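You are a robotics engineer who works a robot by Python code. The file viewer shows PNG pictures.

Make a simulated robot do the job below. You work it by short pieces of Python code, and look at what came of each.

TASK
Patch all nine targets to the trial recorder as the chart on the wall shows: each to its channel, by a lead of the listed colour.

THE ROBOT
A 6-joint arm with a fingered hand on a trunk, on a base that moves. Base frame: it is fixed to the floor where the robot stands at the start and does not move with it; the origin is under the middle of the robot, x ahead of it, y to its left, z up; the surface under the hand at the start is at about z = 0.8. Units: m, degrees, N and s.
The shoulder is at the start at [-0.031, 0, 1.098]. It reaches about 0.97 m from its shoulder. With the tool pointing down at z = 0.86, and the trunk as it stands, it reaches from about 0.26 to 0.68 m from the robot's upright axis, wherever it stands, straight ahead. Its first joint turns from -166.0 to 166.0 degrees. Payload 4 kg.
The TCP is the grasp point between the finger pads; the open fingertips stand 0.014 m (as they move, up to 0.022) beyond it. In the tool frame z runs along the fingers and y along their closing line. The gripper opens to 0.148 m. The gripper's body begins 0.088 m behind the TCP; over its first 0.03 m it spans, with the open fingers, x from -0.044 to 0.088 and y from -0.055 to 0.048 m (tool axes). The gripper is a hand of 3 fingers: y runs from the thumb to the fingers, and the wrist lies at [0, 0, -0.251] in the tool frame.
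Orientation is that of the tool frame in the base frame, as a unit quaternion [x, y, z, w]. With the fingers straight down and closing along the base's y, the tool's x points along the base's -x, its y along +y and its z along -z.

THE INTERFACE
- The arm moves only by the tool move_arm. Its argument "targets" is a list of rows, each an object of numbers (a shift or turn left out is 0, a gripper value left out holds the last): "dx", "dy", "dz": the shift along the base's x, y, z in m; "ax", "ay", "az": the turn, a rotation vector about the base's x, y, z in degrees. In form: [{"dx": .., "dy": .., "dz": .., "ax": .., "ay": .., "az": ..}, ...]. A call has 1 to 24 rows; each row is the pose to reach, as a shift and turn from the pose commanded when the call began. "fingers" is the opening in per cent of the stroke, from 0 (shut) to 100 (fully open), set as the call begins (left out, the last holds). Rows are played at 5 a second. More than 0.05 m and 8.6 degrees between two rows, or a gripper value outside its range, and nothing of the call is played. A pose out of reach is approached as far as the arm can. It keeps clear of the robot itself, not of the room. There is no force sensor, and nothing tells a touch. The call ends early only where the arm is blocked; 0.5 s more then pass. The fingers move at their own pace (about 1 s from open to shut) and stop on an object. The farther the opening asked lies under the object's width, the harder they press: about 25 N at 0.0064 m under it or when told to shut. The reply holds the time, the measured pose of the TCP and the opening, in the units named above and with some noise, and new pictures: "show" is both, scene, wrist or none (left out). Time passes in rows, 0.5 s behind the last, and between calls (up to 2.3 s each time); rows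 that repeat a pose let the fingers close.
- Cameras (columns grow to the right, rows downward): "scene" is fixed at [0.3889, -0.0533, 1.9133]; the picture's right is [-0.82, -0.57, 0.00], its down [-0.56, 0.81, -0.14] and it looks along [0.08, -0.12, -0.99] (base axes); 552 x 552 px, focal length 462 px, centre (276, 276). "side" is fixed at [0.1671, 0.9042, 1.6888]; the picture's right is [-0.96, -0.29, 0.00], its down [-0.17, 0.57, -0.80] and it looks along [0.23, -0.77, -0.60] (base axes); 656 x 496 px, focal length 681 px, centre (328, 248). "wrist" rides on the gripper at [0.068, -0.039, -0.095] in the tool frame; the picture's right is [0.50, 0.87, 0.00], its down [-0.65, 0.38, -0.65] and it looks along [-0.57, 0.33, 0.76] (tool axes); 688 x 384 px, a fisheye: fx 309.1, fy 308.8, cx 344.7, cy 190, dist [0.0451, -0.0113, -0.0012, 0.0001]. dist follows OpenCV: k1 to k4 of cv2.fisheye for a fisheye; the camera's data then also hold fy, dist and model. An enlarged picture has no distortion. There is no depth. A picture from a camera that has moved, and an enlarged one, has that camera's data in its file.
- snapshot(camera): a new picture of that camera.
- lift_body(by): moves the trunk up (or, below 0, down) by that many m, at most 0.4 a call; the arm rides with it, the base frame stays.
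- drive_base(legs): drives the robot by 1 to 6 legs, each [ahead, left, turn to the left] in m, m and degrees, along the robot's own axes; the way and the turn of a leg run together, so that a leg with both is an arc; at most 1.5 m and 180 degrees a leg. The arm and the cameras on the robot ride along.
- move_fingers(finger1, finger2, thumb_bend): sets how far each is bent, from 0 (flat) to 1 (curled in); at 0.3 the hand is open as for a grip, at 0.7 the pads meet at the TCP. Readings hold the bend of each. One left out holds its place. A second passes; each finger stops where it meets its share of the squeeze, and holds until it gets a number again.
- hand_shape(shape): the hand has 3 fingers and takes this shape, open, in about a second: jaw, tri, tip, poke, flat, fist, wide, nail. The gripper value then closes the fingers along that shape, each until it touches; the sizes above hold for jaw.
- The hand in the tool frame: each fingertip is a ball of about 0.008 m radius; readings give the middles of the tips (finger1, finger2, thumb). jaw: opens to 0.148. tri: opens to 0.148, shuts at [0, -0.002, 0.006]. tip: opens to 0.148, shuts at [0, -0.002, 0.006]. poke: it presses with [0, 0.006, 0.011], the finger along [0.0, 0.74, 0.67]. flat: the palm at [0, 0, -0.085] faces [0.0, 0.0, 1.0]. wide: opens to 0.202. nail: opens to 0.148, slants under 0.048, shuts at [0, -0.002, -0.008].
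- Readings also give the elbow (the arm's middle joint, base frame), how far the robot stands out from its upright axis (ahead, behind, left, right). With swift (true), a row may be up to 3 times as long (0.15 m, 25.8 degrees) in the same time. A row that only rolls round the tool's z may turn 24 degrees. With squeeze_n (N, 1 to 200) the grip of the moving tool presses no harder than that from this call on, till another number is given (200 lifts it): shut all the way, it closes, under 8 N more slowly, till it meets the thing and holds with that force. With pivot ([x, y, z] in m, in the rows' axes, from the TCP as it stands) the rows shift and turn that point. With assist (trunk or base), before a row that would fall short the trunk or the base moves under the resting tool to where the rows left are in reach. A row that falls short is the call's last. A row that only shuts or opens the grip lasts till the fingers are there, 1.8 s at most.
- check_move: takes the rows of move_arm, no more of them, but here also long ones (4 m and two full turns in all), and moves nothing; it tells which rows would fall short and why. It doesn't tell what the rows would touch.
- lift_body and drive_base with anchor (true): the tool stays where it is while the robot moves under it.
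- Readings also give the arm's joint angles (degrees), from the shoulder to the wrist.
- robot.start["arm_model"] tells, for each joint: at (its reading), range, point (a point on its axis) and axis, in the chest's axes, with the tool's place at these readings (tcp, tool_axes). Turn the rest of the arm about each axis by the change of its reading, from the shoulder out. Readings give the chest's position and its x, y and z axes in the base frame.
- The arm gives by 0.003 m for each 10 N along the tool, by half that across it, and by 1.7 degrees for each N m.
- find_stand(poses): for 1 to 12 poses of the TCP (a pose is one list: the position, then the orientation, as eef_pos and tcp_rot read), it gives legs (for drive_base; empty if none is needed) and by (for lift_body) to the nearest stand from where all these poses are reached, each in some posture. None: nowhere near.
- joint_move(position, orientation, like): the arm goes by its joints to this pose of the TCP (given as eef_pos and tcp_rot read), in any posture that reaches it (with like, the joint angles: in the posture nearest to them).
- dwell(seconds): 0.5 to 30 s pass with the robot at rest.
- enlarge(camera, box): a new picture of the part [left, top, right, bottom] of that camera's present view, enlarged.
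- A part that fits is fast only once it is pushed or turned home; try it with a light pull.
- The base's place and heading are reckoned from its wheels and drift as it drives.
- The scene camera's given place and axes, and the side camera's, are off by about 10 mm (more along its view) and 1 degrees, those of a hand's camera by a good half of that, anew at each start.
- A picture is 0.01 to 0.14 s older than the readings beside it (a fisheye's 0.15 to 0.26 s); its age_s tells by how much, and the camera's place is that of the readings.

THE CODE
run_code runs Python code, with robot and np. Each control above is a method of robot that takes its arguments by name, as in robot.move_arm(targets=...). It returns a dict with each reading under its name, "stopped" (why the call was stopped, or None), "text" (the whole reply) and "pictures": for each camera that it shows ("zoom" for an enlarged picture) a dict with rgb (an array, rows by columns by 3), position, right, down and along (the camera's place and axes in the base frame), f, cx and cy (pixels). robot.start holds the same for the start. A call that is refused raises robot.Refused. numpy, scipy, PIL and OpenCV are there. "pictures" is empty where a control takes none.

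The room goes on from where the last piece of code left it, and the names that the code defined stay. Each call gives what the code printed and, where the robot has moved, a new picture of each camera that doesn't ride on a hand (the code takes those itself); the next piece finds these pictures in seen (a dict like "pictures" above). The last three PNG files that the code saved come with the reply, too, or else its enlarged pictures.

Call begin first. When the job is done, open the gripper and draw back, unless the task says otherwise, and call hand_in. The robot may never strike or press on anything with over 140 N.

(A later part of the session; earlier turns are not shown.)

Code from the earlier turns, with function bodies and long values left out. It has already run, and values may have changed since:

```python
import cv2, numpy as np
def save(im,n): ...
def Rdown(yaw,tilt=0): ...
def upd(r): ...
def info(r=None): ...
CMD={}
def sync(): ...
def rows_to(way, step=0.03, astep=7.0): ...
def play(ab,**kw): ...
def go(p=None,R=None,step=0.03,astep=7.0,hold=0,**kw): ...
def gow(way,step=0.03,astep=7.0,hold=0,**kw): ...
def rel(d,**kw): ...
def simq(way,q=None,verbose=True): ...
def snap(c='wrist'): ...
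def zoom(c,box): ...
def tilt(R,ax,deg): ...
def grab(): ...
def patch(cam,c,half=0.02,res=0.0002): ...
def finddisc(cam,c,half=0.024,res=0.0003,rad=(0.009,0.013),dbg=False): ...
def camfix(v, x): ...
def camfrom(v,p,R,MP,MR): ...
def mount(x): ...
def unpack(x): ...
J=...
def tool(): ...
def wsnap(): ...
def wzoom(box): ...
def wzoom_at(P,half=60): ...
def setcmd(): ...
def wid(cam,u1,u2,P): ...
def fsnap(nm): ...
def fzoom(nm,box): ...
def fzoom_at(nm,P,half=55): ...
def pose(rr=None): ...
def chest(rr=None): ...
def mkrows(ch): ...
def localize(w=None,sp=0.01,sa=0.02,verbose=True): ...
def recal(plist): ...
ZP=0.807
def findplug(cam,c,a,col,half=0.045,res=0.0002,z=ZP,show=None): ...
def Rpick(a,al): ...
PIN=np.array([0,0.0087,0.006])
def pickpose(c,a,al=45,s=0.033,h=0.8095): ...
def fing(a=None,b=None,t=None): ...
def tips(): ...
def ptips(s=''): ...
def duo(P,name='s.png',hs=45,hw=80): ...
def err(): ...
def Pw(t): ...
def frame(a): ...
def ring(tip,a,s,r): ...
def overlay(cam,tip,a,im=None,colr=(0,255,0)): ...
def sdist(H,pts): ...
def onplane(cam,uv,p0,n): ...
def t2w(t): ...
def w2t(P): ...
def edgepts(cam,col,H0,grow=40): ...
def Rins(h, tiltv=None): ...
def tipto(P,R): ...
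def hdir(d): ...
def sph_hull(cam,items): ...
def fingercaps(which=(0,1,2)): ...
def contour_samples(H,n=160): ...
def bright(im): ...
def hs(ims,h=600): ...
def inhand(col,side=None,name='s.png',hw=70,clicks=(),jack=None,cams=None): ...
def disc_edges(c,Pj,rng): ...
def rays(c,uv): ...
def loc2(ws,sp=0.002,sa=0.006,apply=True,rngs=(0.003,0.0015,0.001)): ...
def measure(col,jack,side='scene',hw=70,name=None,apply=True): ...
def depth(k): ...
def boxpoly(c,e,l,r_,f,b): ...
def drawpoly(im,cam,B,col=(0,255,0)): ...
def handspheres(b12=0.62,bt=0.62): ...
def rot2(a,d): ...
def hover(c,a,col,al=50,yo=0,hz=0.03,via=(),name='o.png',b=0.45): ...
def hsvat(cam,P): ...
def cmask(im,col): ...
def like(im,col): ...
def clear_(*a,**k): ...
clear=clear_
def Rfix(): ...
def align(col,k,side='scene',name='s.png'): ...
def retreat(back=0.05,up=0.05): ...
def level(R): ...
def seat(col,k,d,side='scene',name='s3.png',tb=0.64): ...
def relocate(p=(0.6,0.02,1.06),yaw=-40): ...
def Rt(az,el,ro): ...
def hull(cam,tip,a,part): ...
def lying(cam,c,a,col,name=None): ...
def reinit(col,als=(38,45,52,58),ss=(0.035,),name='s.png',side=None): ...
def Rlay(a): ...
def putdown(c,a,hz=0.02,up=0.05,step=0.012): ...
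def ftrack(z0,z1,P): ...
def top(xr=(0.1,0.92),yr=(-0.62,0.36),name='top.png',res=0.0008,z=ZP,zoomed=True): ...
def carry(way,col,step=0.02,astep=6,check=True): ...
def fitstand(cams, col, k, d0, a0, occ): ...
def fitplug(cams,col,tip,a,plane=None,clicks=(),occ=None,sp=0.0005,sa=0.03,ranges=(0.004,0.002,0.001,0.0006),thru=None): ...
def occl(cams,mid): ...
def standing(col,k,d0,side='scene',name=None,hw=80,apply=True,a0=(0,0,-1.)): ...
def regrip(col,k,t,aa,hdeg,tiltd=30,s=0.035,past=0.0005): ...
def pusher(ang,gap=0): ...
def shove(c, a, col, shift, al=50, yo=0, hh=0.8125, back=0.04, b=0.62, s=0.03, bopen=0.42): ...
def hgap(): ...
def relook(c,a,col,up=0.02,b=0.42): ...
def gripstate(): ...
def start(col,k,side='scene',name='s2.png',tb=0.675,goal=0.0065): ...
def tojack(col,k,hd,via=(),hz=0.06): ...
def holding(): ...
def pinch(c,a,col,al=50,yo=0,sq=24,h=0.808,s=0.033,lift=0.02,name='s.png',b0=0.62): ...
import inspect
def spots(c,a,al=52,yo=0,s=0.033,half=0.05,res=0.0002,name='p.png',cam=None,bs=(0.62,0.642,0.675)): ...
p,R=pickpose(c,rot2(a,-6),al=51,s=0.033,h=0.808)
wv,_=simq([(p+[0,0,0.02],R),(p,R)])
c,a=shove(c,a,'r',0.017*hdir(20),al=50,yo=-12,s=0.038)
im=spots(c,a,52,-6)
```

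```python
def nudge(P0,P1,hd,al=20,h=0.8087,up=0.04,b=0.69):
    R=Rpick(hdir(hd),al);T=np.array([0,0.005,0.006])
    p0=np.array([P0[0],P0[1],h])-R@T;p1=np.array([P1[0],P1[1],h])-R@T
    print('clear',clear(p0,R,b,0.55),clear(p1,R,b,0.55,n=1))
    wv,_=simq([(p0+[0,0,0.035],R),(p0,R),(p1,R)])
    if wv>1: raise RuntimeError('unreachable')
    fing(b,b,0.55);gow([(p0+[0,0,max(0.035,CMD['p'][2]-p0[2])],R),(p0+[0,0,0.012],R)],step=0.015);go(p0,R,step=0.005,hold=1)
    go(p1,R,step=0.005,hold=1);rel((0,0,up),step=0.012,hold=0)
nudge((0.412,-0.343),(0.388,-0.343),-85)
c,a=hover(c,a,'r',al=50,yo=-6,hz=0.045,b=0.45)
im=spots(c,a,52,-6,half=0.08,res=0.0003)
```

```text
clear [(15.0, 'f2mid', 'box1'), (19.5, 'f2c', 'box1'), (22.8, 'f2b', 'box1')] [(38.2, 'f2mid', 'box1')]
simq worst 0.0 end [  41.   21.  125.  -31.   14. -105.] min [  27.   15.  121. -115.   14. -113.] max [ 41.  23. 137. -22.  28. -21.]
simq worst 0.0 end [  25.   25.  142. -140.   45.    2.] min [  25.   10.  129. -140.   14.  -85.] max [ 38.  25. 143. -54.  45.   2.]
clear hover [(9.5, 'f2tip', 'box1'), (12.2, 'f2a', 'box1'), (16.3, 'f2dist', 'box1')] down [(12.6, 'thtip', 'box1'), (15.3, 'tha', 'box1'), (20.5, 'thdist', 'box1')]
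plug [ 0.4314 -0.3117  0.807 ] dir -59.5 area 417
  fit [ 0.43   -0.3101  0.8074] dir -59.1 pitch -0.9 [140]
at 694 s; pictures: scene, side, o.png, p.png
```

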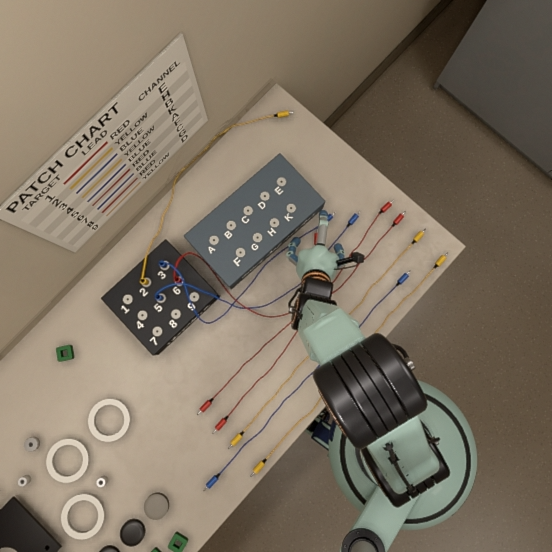

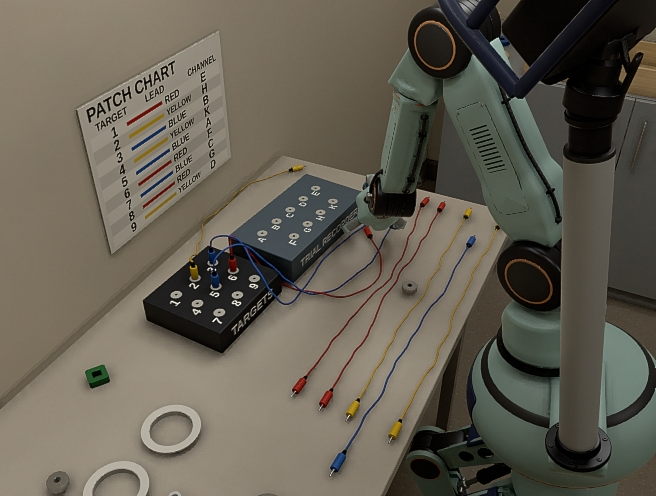

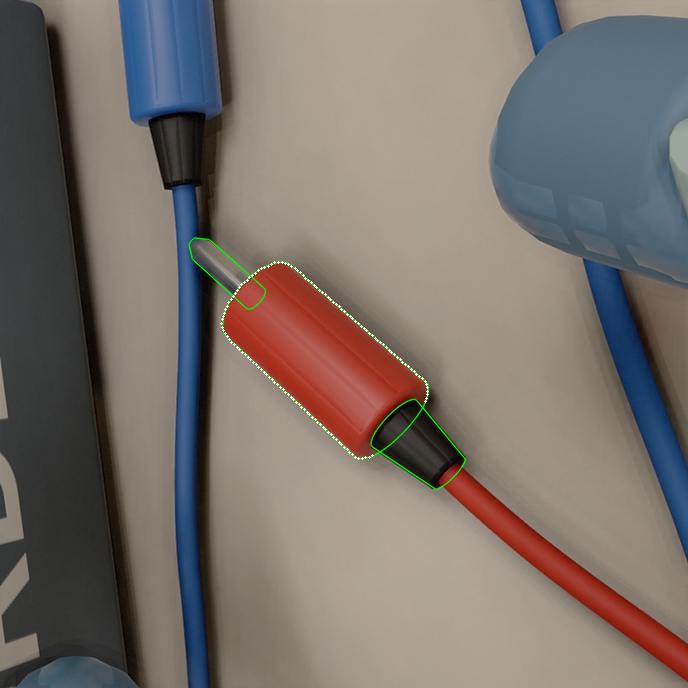

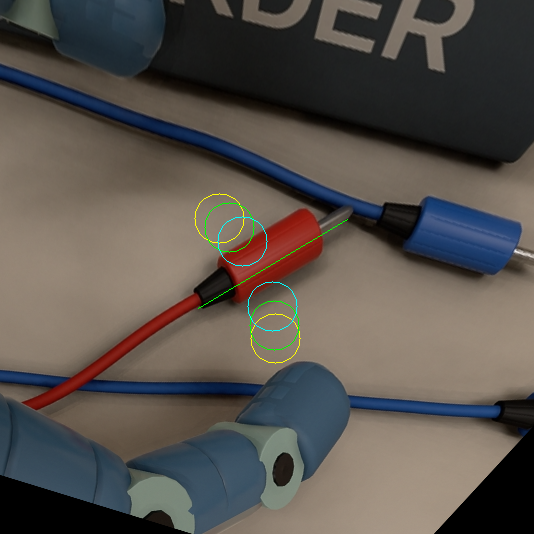

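```python
def pinch(c,a,col,al=50,yo=0,sq=24,h=0.808,s=0.033,lift=0.02,name='s.png',b0=0.62):
    c=np.array([c[0],c[1],ZP]);a=rot2(a,0);R=Rpick(rot2(a,yo),al);P=c-a*(s-0.028);P[2]=h;p=P-R@PIN
    print('clear',clear(p,R,b0,0.45))
    fing(b0,b0,0.45)
    gow([(p+[0,0,max(0.02,CMD['p'][2]-p[2])],R),(p+[0,0,0.02],R)],step=0.015,squeeze_n=sq);go(p+[0,0,0.003],R,step=0.006,hold=1)
    fing(0.642,0.642);go(p,R,hold=2);ptips('down');print(err())
    fing(0.7,0.7);ptips('shut')
    T=tips()
    if abs(T[0][0]+T[1][0])/2>0.004: print('LOPSIDED');save(wsnap()['rgb'],name);return False
    if hgap()>0.0124: fing(0.7,0.7);ptips('again')
    rel((0,0,lift),step=0.004,hold=1);fing(t=0.61);ptips('up')
    if not holding(): print('NOT HOLDING');save(wsnap()['rgb'],name);return False
    reinit(col,als=(al-4,al+1),ss=(s,),name=name);return True
ok=pinch(c,a,'r',al=51,yo=-6)
```

```text
clear [(12.6, 'thtip', 'box1'), (15.4, 'tha', 'box1'), (20.8, 'thdist', 'box1')]
down [0.65, 0.64, 0.45] [[15.6, 9.1, 5.2], [-16.5, 8.9, 5.8], [-0.3, -54.1, 6.2]]
(array([-0.1, -0.6,  1. ]), array([ 0.19, -0.06,  0.11]))
shut [0.66, 0.65, 0.45] [[11.3, 4.0, 10.6], [-15.2, 7.8, 8.0], [-0.3, -54.1, 6.2]]
again [0.64, 0.68, 0.45] [[15.2, 6.6, 7.6], [-9.4, 4.4, 7.8], [-0.3, -54.1, 6.2]]
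up [0.65, 0.71, 0.61] [[8.9, 18.8, 5.3], [-2.8, 3.0, 5.8], [-0.2, -25.3, 5.9]]
NOT HOLDING
at 704 s; pictures: scene, side, s.png
```

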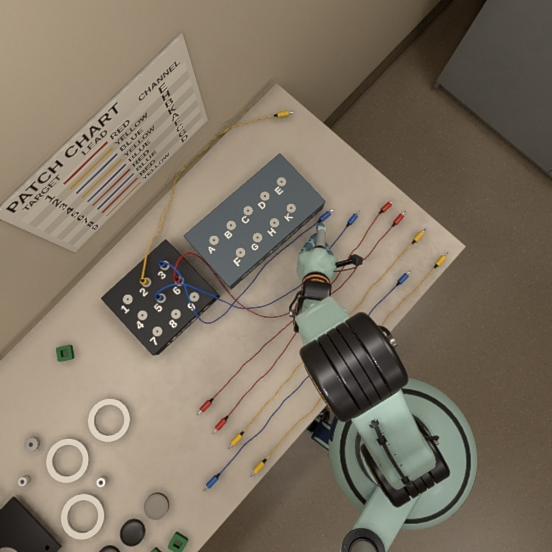

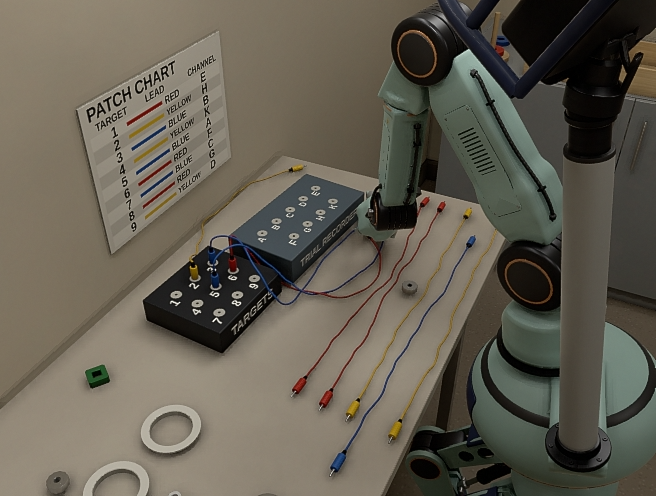

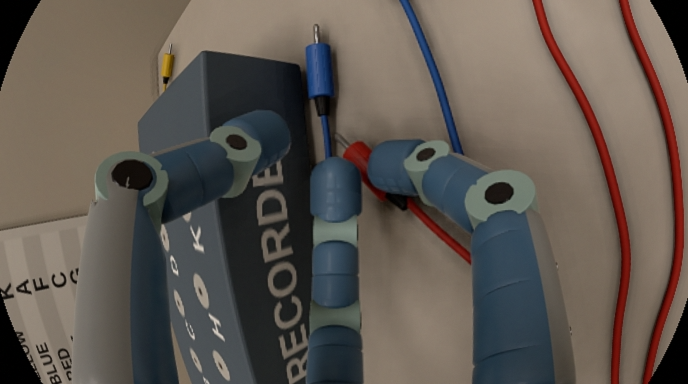

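```python
ptips('now')
c,a=relook(c,a,'r',up=0.02,b=0.46)
im=spots(c,a,48,0,half=0.06,res=0.0003)
for al in (48,51):
    p,R=pickpose(c,rot2(a,0),al=al,s=0.033,h=0.808)
    wv,_=simq([(p+[0,0,0.02],R),(p,R)]);print(clear(p,R,0.62,0.45),clear(p,R,0.62,0.55))
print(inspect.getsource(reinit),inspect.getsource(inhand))
```

```text
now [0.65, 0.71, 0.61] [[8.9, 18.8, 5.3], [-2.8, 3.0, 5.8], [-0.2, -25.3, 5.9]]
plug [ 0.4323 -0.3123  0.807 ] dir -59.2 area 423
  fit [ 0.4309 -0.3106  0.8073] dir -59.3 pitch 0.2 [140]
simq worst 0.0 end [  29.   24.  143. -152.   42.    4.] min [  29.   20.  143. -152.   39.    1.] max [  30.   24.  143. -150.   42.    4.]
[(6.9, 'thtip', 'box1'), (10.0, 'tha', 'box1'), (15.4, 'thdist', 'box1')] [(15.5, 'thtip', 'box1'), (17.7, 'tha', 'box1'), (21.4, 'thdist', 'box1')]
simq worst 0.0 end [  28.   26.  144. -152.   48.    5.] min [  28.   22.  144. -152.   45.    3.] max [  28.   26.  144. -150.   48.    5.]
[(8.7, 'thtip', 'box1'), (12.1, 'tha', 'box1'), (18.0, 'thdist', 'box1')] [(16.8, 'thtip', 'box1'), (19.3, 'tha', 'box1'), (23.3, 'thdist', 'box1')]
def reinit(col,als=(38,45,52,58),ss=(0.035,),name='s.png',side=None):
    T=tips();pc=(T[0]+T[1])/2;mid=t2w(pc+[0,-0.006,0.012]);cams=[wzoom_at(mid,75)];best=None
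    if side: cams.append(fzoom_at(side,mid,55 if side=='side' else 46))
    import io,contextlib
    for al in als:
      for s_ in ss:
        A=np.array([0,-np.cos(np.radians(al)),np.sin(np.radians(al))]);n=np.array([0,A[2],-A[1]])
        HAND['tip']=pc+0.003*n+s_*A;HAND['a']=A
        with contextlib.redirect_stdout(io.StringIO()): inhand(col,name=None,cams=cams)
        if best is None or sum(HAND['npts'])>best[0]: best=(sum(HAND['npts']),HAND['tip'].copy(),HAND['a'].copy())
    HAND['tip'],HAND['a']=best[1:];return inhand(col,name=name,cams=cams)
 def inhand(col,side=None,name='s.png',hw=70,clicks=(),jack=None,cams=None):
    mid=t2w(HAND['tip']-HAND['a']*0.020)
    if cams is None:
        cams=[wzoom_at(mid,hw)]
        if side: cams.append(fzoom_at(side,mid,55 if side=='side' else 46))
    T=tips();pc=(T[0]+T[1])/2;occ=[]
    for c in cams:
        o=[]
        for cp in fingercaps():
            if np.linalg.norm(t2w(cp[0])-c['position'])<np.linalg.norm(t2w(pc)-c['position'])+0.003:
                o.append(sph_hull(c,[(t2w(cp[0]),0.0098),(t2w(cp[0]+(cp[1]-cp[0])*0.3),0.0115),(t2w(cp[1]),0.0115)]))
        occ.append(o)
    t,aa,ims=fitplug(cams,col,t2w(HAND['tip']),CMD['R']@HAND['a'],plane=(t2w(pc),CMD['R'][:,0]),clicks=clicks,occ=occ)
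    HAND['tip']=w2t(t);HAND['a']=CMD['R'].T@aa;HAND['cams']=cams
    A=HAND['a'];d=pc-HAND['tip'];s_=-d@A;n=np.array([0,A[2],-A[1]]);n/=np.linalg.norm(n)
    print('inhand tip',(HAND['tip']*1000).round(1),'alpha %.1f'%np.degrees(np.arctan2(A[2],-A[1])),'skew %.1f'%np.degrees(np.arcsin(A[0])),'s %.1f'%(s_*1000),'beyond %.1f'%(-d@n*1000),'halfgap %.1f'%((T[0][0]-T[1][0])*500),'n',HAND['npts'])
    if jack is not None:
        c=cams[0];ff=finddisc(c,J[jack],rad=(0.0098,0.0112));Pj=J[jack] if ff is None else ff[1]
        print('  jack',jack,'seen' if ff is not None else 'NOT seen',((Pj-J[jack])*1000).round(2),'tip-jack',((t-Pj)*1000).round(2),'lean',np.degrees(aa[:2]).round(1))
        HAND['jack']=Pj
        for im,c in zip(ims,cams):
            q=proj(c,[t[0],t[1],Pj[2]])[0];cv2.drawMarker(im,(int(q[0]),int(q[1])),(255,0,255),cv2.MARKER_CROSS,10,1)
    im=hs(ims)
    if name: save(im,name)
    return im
at 707 s; pictures: scene, side, o.png, p.png
```

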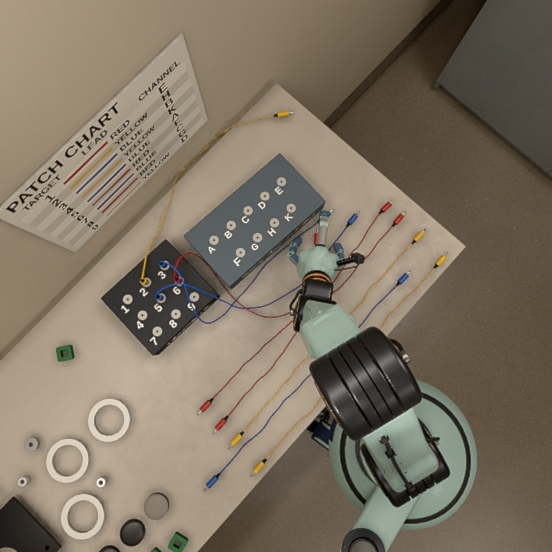

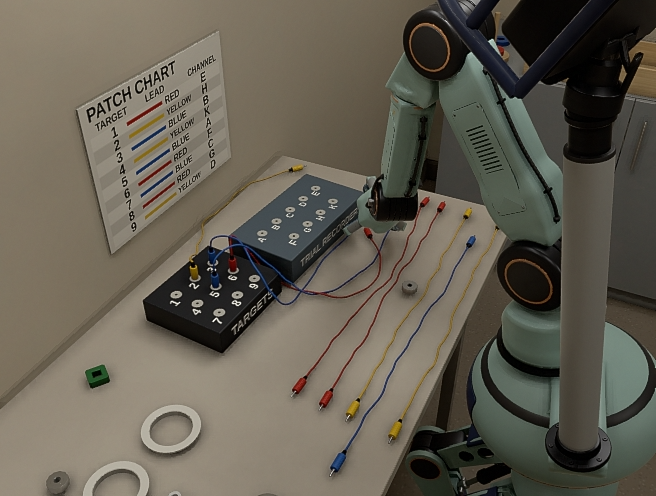

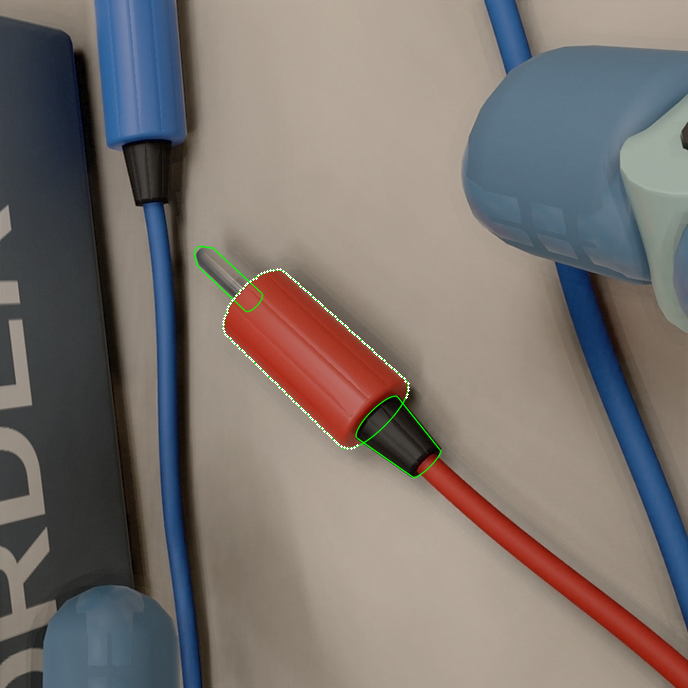

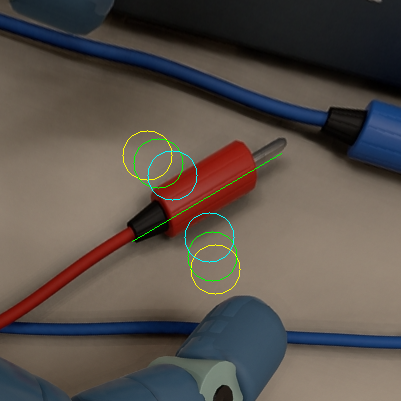

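```python
def pdiag(al,s=''):
    T=tips();sn,cs_=np.sin(np.radians(al)),np.cos(np.radians(al));e=err()[0]
    up=-(sn*(T[:2,1]-PIN[1])+cs_*(T[:2,2]-PIN[2]));fw=-cs_*(T[:2,1]-PIN[1])+sn*(T[:2,2]-PIN[2])
    print('%-6s x'%s,(T[:2,0]*1000).round(1),'up',(up*1000).round(1),'fw',(fw*1000).round(1),'hg %.1f'%(np.linalg.norm(T[0]-T[1])*500),'err',e)
al=50
c=np.array([c[0],c[1],ZP]);a=rot2(a,0);R=Rpick(a,al);P=c-a*(0.033-0.028);P[2]=0.8075;p=P-R@PIN
fing(0.62,0.62,0.52)
gow([(p+[0,0,max(0.02,CMD['p'][2]-p[2])],R),(p+[0,0,0.02],R)],step=0.015,squeeze_n=24);go(p+[0,0,0.004],R,step=0.006,hold=1);pdiag(al,'above')
fing(0.642,0.642);pdiag(al,'642');go(p,R,hold=2);pdiag(al,'down')
fing(0.7,0.7);pdiag(al,'shut')
rel((0,0,0),hold=2);pdiag(al,'wait')
reinit('r',als=(al-4,al+1),ss=(0.033,),name='s.png');
```

```text
above  x [ 19.5 -19.2] up [-1.6 -2.8] fw [-1.3 -2. ] hg 19.4 err [-0.6 -0.5  0.7]
642    x [ 16.5 -16.9] up [-1.5 -1.2] fw [-0.6 -0.3] hg 16.7 err [-0.8 -0.5  0.9]
down   x [ 15.8 -16.4] up [ 0.4 -0.7] fw [-0.3  0.4] hg 16.1 err [-1.2  1.1  1.8]
shut   x [ 14.2 -13.2] up [1.8 0.9] fw [2.5 3.3] hg 13.7 err [-1.1 -0.1  0.3]
wait   x [ 14.2 -13.2] up [1.8 0.9] fw [2.5 3.3] hg 13.7 err [-1.1 -0.2  0.3]
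inhand tip [  1.2 -13.6  34.1] alpha 50.2 skew 0.5 s 33.0 beyond 2.2 halfgap 13.7 n [90]
at 714 s; pictures: scene, side, s.png
```

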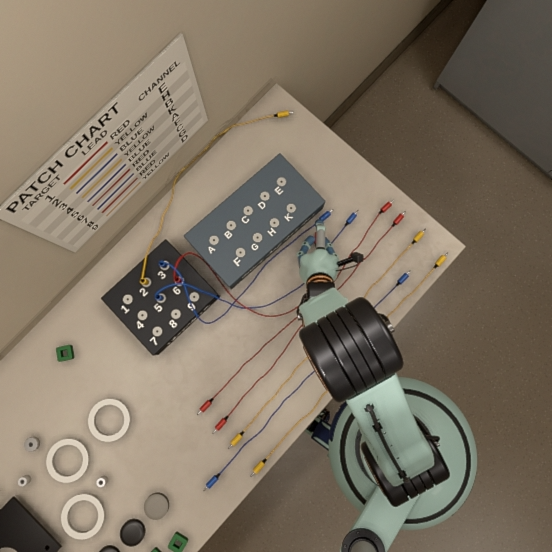

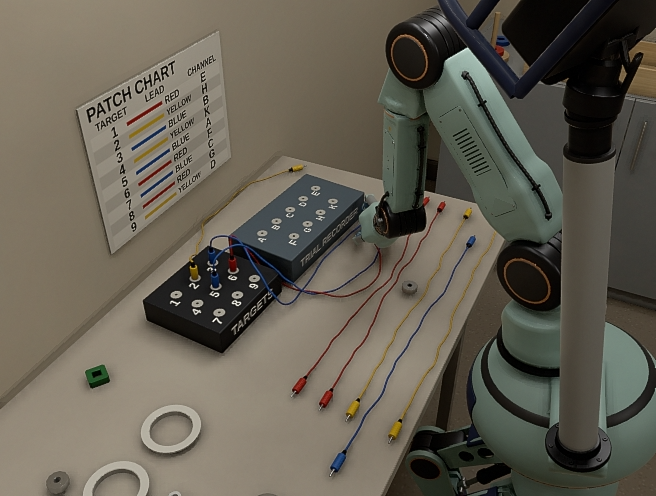

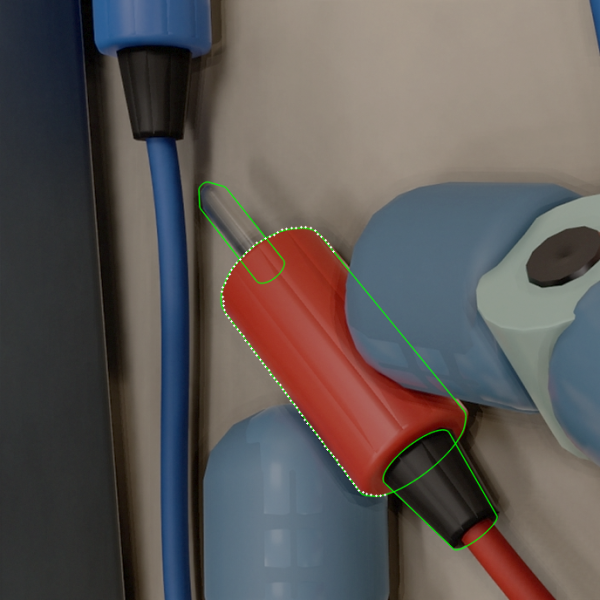

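```python
rel((0,0,-0.001),hold=2);pdiag(al,'lower')
fing(0.7,0.7);pdiag(al,'again')
reinit('r',als=(al,),ss=(0.033,),name='s.png');
rel((0,0,0.006),step=0.002,hold=1);pdiag(al,'up6')
rel((0,0,0.014),step=0.004,hold=3);pdiag(al,'up20')
reinit('r',als=(al,),ss=(0.033,),name='s2.png');
```

```text
lower  x [ 13.5 -13.2] up [1.1 0.9] fw [2.3 3.3] hg 13.4 err [-1.2 -0.   0.8]
again  x [15.1 -7.6] up [1.5 3.4] fw [5.3 2.3] hg 11.5 err [-1.1 -0.8  1.9]
inhand tip [ -1.7 -14.8  34.1] alpha 49.7 skew -9.2 s 33.2 beyond 2.7 halfgap 11.4 n [86]
up6    x [16.8 -7.1] up [0.  1.5] fw [5.2 0.4] hg 12.2 err [-1.7 -1.   0.3]
up20   x [16.8 -7.1] up [0.  1.5] fw [5.2 0.4] hg 12.2 err [-1.2 -0.4  0.4]
inhand tip [ -3.6 -13.3  34. ] alpha 48.5 skew -14.9 s 33.8 beyond 2.8 halfgap 11.9 n [85]
at 718 s; pictures: scene, side, s.png, s2.png
```

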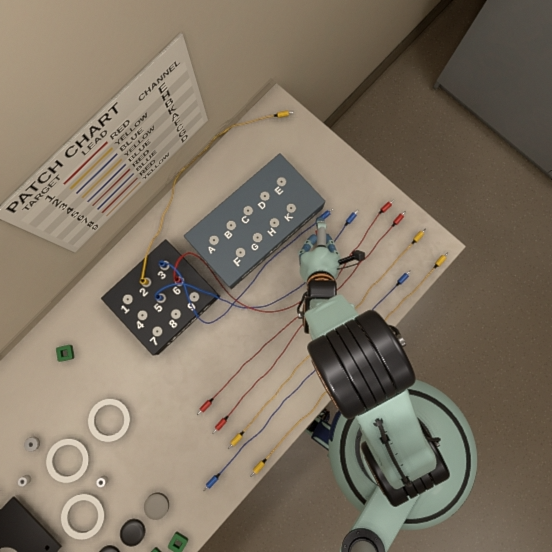

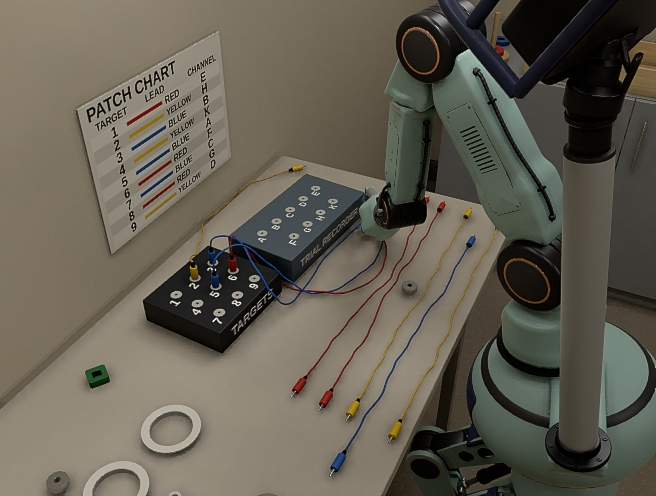

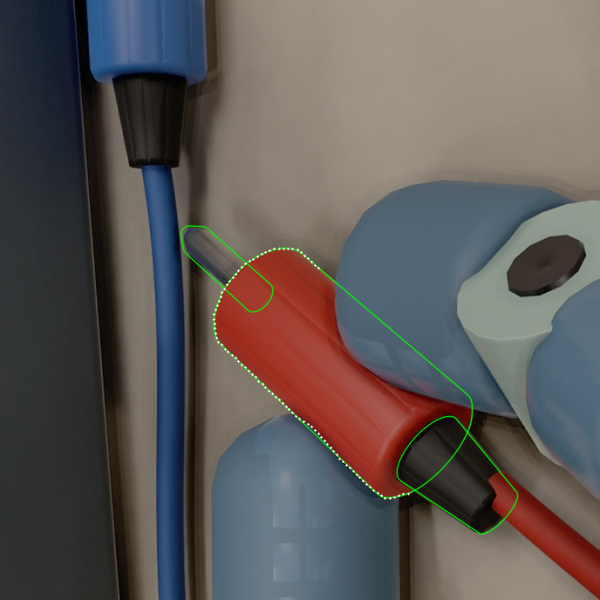

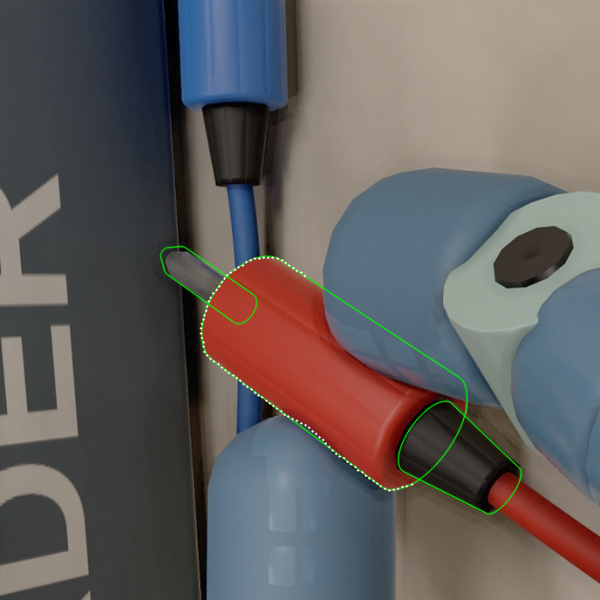

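```python
go(p+[0,0,0.002],R,step=0.005,hold=1);fing(0.63,0.63);rel((0,0,0.004),hold=0)
c,a=relook(c,a,'r',up=0.03,b=0.46)
c=np.array([c[0],c[1],ZP]);a=rot2(a,0);R=Rpick(a,al);P=c-a*(0.033-0.028);P[2]=0.8083;p=P-R@PIN
wv,_=simq([(p+[0,0,0.02],R),(p,R)]);print(clear(p,R,0.62,0.52))
assert wv<1
fing(0.62,0.62,0.52)
gow([(p+[0,0,max(0.02,CMD['p'][2]-p[2])],R),(p+[0,0,0.02],R)],step=0.015,squeeze_n=24);go(p+[0,0,0.004],R,step=0.006,hold=1);pdiag(al,'above')
fing(0.642,0.642);pdiag(al,'642');go(p,R,hold=2);pdiag(al,'down')
fing(0.685,0.685);pdiag(al,'shut')
fing(0.685,0.685);pdiag(al,'again')
rel((0,0,0.006),step=0.002,hold=1);pdiag(al,'up6')
rel((0,0,0.014),step=0.004,hold=3);pdiag(al,'up20')
if holding(): reinit('r',als=(al,),ss=(0.033,),name='s2.png');
```

```text
plug [ 0.4316 -0.3162  0.807 ] dir -48.7 area 410
  fit [ 0.4304 -0.3147  0.8063] dir -49.2 pitch 1.3 [141]
simq worst 11.8 end [  32.   25.  145. -164.   48.    5.] min [  32.   20.  145. -164.   42.    4.] max [  33.   25.  146. -160.   48.    5.]
[(10.9, 'thtip', 'box1'), (14.2, 'tha', 'box1'), (19.1, 'thdist', 'box1')]
Traceback (most recent call last):
  File "code100", line 5, in <module>
    assert wv<1
           ^^^^
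AssertionError
at 724 s; pictures: scene, side, o.png
```

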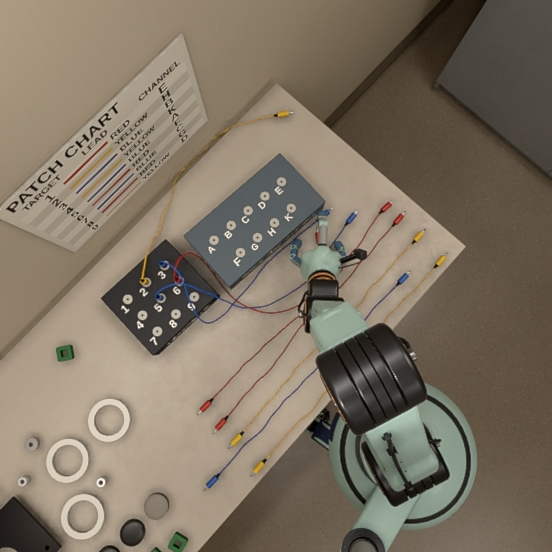

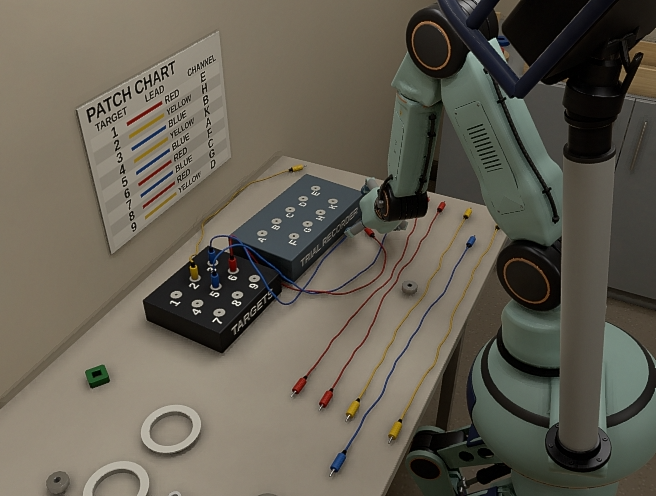

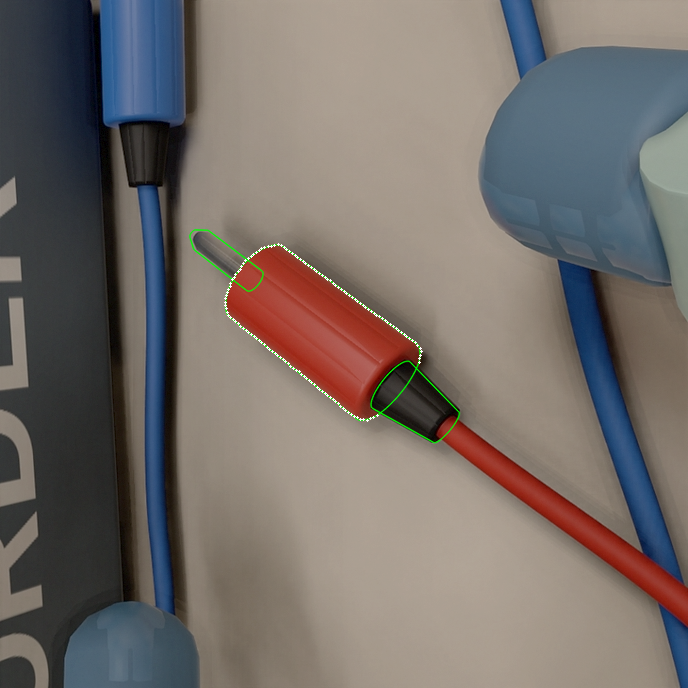

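```python
R=Rpick(rot2(a,-9),al);p=P-R@PIN
wv,_=simq([(p+[0,0,0.02],R),(p,R)]);print(clear(p,R,0.62,0.52))
assert wv<1
fing(0.62,0.62,0.52)
gow([(p+[0,0,max(0.02,CMD['p'][2]-p[2])],R),(p+[0,0,0.02],R)],step=0.015,squeeze_n=24);go(p+[0,0,0.004],R,step=0.006,hold=1);pdiag(al,'above')
fing(0.642,0.642);pdiag(al,'642');go(p,R,hold=2);pdiag(al,'down')
fing(0.685,0.685);pdiag(al,'shut')
fing(0.685,0.685);pdiag(al,'again')
rel((0,0,0.006),step=0.002,hold=1);pdiag(al,'up6')
rel((0,0,0.014),step=0.004,hold=3);pdiag(al,'up20')
if holding(): reinit('r',als=(al,),ss=(0.033,),name='s2.png');
```

```text
simq worst 0.0 end [  30.   25.  144. -155.   46.    5.] min [  30.   21.  144. -155.   43.    3.] max [  30.   25.  144. -154.   46.    5.]
[(14.1, 'thtip', 'box1'), (16.8, 'tha', 'box1'), (21.1, 'thdist', 'box1')]
above  x [ 20.  -20.2] up [-2.3 -2.2] fw [-2.4 -2.2] hg 20.1 err [-1.7 -2.1 -0. ]
642    x [ 17.5 -15.7] up [-0.3 -0.9] fw [-0.5 -1. ] hg 16.6 err [-1.8 -2.2 -0. ]
down   x [ 17.5 -15.5] up [-0.3 -0.4] fw [-0.5 -0.6] hg 16.5 err [-1.9 -0.9 -0. ]
shut   x [ 12.1 -11.2] up [2.6 3. ] fw [3.4 2.8] hg 11.7 err [-1.8 -1.  -0.1]
again  x [ 12.1 -11.1] up [2.6 2.5] fw [3.4 3. ] hg 11.6 err [-2.2 -0.8  0.3]
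up6    x [  9.1 -10. ] up [ 3.  -0.4] fw [2.9 0.2] hg 9.8 err [-1.1 -0.7  0.1]
up20   x [  9.1 -10.6] up [ 3. -2.] fw [ 2.9 -0.7] hg 10.3 err [-1.7 -1.   0.8]
at 734 s; pictures: scene, side
```

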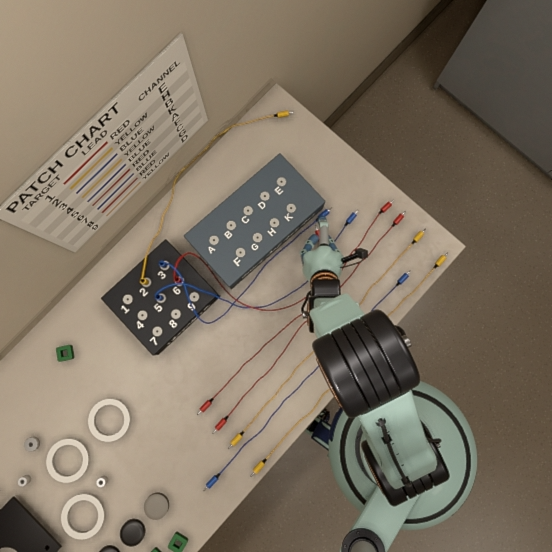

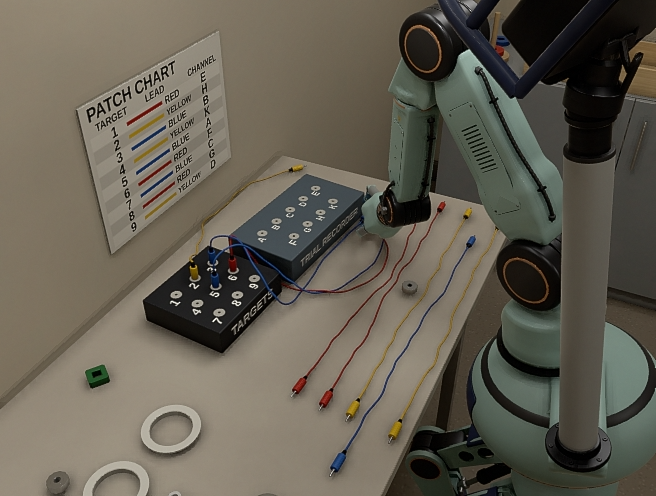

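```python
def pinch(c,a,col,al=50,yo=0,sq=24,h=0.8072,s=0.033,lift=0.02,name='s.png',b0=0.62,bt=0.5,b1=0.685,low=0.0008):
    c=np.array([c[0],c[1],ZP]);a=rot2(a,0);R=Rpick(rot2(a,yo),al);P=c-a*(s-0.028);P[2]=h;p=P-R@PIN
    wv,_=simq([(p+[0,0,0.02],R),(p,R)],verbose=False);print('clear',clear(p,R,b0,bt))
    if wv>1: raise RuntimeError('unreachable')
    fing(b0,b0,bt)
    gow([(p+[0,0,max(0.02,CMD['p'][2]-p[2])],R),(p+[0,0,0.02],R)],step=0.015,squeeze_n=sq);go(p+[0,0,0.0045],R,step=0.006,hold=1)
    fing(0.642,0.642);go(p,R,hold=2);pdiag(al,'down')
    fing(b1,b1);pdiag(al,'shut')
    rel((0,0,-low),hold=1)
    if hgap()>0.0122: fing(b1,b1);pdiag(al,'again')
    rel((0,0,0.006),step=0.002,hold=0);rel((0,0,lift-0.006),step=0.004,hold=1);fing(t=0.61);pdiag(al,'up')
    if not holding(): print('NOT HOLDING');return False
    reinit(col,als=(al-4,al+1),ss=(s,),name=name);return True
c,a=relook(c,a,'r',up=0.02,b=0.46)
ang=np.degrees(np.arctan2(a[1],a[0]));print(ang)
ok=pinch(c,a,'r',al=50,yo=min(0,-59-ang),bt=0.52)
```

```text
plug [ 0.4026 -0.3483  0.807 ] dir -74.2 area 262
  fit [ 0.4018 -0.3481  0.8069] dir -76.5 pitch 0.4 [69]
-76.50744681750858
clear [(33.5, 'f2mid', 'box1'), (36.6, 'f2b', 'box1'), (36.9, 'f2a', 'box1')]
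down   x [ 15.6 -16. ] up [-0.4 -0.8] fw [-1.5 -0.7] hg 15.8 err [-0.7 -0.6  2.4]
shut   x [ 13.  -13.6] up [1.3 1.2] fw [2.2 2. ] hg 13.3 err [-1.  -0.1  0.4]
again  x [15.4 -8.8] up [1.5 3.6] fw [4.1 0.3] hg 12.3 err [-1.1  0.4  1.1]
up     x [ 12.6 -12.1] up [-2.6  1.9] fw [2.3 1.7] hg 12.6 err [-1.7 -1.6  0.6]
inhand tip [ -0.3 -10.5  33.8] alpha 50.7 skew -1.2 s 31.7 beyond 2.4 halfgap 12.3 n [79]
at 749 s; pictures: scene, side, o.png, s.png
```

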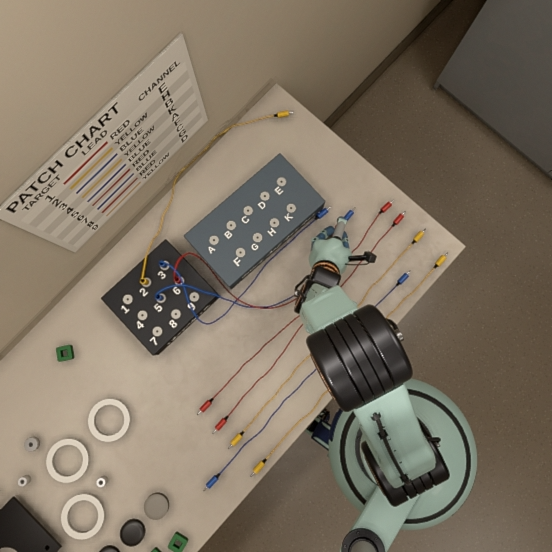

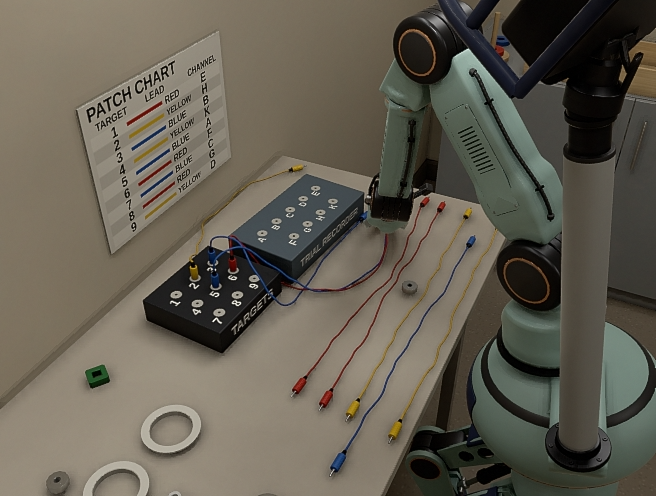

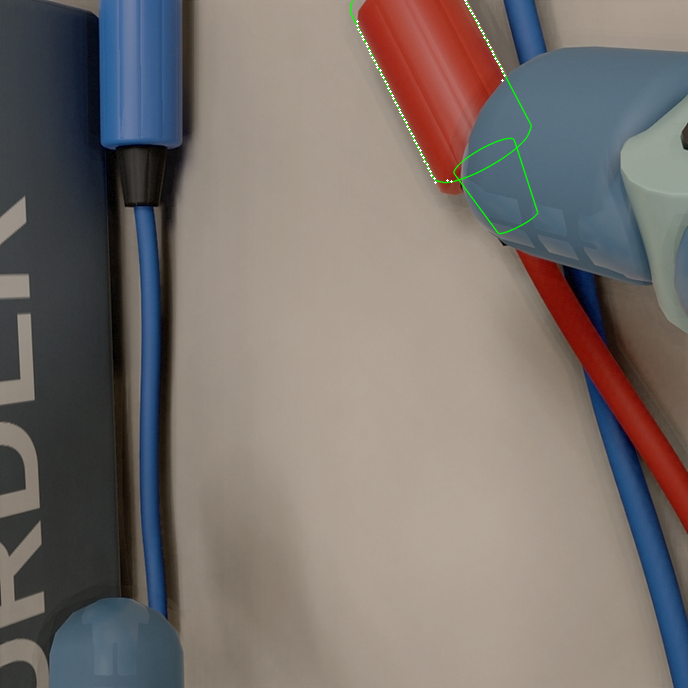

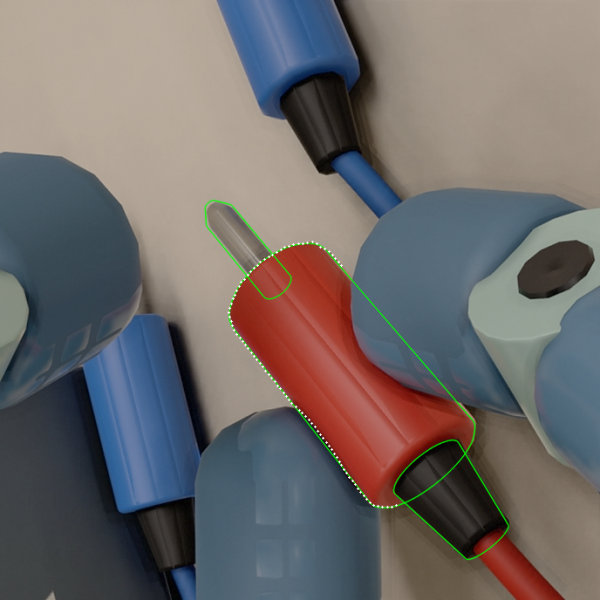

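```python
R0_=CMD['R'];p0=CMD['p'].copy()
R=Rins(hdir(-135))
via=[(p0+[0,0,0.06],R0_),((0.46,-0.29,0.93),Rpick(hdir(-110),15)),(tipto(J['F']+[-0.02,-0.03,0.05],R),R)]
R=tojack('r','F',-135,via=via,hz=0.04)
pdiag(50,'at')
```

```text
simq worst 0.0 end [  41.   20.  111.   60.   56. -125.] min [  28.   10.  105. -124.   29. -125.] max [ 46.  20. 139.  60.  62. -11.]
min clear (26.6, 'thtip', 'box1')
carried [0.65, 0.67, 0.61] [[12.6, 9.2, 9.4], [-12.1, 6.1, 6.1], [-0.3, -24.4, 6.0]]
Traceback (most recent call last):
  File "code103", line 4, in <module>
    R=tojack('r','F',-135,via=via,hz=0.04)
  File "code81", line 17, in tojack
    carry(way,col);fing(t=0.64);im=measure(col,k,name='s.png');save(HAND['w']['rgb'],'w.png');return R
                                   ~~~~~~~^^^^^^^^^^^^^^^^^^^^
  File "code31", line 47, in measure
    w=wsnap();z=wzoom_at(mid,hw);p0,R0_=tool();loc2([w,z]);HAND['w']=w
                                               ~~~~^^^^^^^
  File "code31", line 31, in loc2
    e=disc_edges(c,J[k],rng)
                   ~^^^
KeyError: 'proj'
at 756 s; pictures: scene, side, 1006_zoom.png
```

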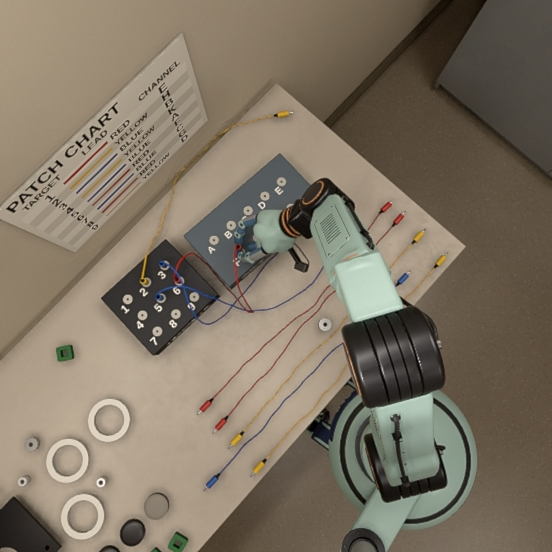

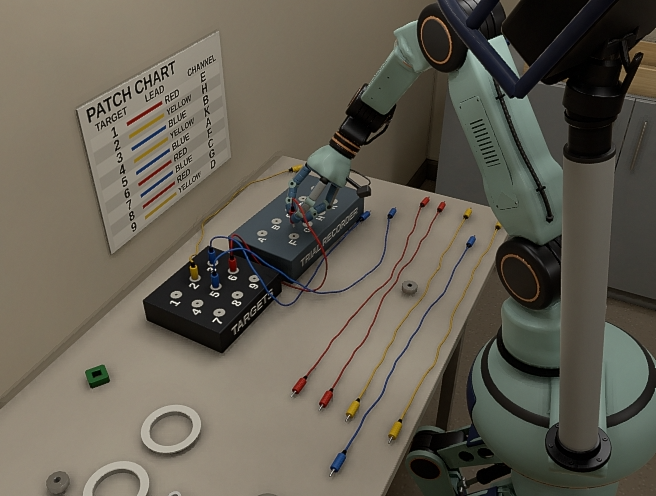

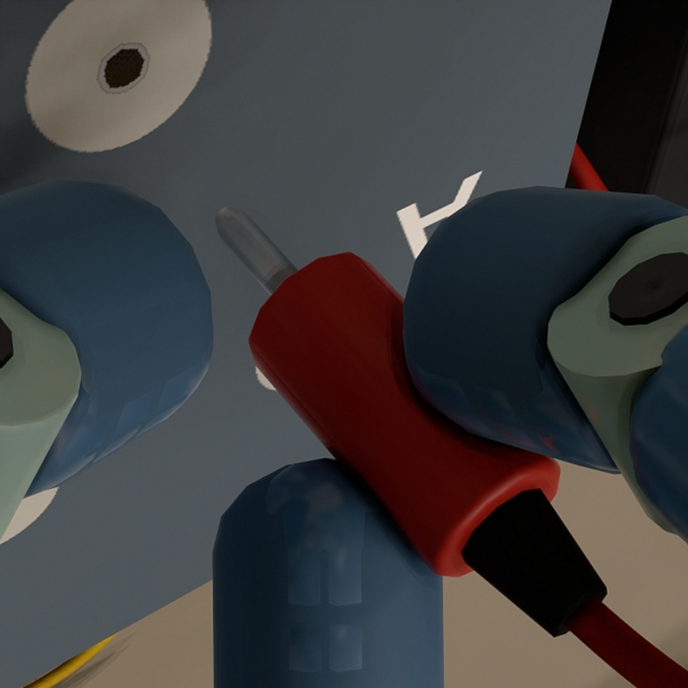

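```python
names=list(J.keys());print(names)
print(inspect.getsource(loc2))
im=measure('r','F',name='s.png')
align('r','F');
```

```text
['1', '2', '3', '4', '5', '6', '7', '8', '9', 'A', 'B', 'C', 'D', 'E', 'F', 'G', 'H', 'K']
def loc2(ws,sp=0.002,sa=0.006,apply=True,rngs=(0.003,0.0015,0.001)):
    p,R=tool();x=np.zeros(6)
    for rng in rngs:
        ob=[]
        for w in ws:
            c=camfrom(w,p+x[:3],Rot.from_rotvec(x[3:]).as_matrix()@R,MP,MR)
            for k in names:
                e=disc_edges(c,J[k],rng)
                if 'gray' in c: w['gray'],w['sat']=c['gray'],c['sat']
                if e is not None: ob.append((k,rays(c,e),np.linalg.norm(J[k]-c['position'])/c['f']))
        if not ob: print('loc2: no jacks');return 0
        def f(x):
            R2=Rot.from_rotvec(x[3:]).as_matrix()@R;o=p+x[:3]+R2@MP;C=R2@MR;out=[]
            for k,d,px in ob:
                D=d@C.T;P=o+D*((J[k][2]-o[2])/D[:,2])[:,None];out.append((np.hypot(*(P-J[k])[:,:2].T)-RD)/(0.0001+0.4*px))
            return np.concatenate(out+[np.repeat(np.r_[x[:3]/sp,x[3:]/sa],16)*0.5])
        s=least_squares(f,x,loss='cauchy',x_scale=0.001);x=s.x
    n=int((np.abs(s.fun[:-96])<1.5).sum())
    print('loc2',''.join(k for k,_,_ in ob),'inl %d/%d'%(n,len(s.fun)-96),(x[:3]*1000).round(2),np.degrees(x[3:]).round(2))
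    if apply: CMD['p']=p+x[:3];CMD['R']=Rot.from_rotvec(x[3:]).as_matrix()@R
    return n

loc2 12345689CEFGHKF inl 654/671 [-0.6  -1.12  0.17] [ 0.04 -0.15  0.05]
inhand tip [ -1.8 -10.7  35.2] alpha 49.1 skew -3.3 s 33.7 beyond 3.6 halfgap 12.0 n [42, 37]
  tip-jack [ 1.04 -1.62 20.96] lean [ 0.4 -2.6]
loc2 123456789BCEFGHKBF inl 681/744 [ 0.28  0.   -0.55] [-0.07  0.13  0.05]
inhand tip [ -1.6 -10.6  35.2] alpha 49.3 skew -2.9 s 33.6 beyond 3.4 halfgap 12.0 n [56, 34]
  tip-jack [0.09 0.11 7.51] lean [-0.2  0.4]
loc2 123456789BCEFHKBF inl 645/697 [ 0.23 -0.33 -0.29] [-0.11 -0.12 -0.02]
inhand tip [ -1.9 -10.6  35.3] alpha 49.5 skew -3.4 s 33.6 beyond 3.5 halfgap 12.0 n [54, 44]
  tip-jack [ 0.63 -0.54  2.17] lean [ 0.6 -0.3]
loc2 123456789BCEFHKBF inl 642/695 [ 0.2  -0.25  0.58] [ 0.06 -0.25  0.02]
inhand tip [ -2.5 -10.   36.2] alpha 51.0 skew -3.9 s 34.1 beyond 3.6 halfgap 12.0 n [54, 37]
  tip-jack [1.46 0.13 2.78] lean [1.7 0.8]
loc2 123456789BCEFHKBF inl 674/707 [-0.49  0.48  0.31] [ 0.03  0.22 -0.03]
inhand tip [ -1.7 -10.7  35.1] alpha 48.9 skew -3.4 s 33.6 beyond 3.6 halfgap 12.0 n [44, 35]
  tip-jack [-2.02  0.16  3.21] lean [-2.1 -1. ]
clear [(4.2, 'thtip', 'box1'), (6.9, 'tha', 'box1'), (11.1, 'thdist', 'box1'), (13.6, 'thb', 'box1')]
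at 760 s; pictures: scene, side, s.png
```

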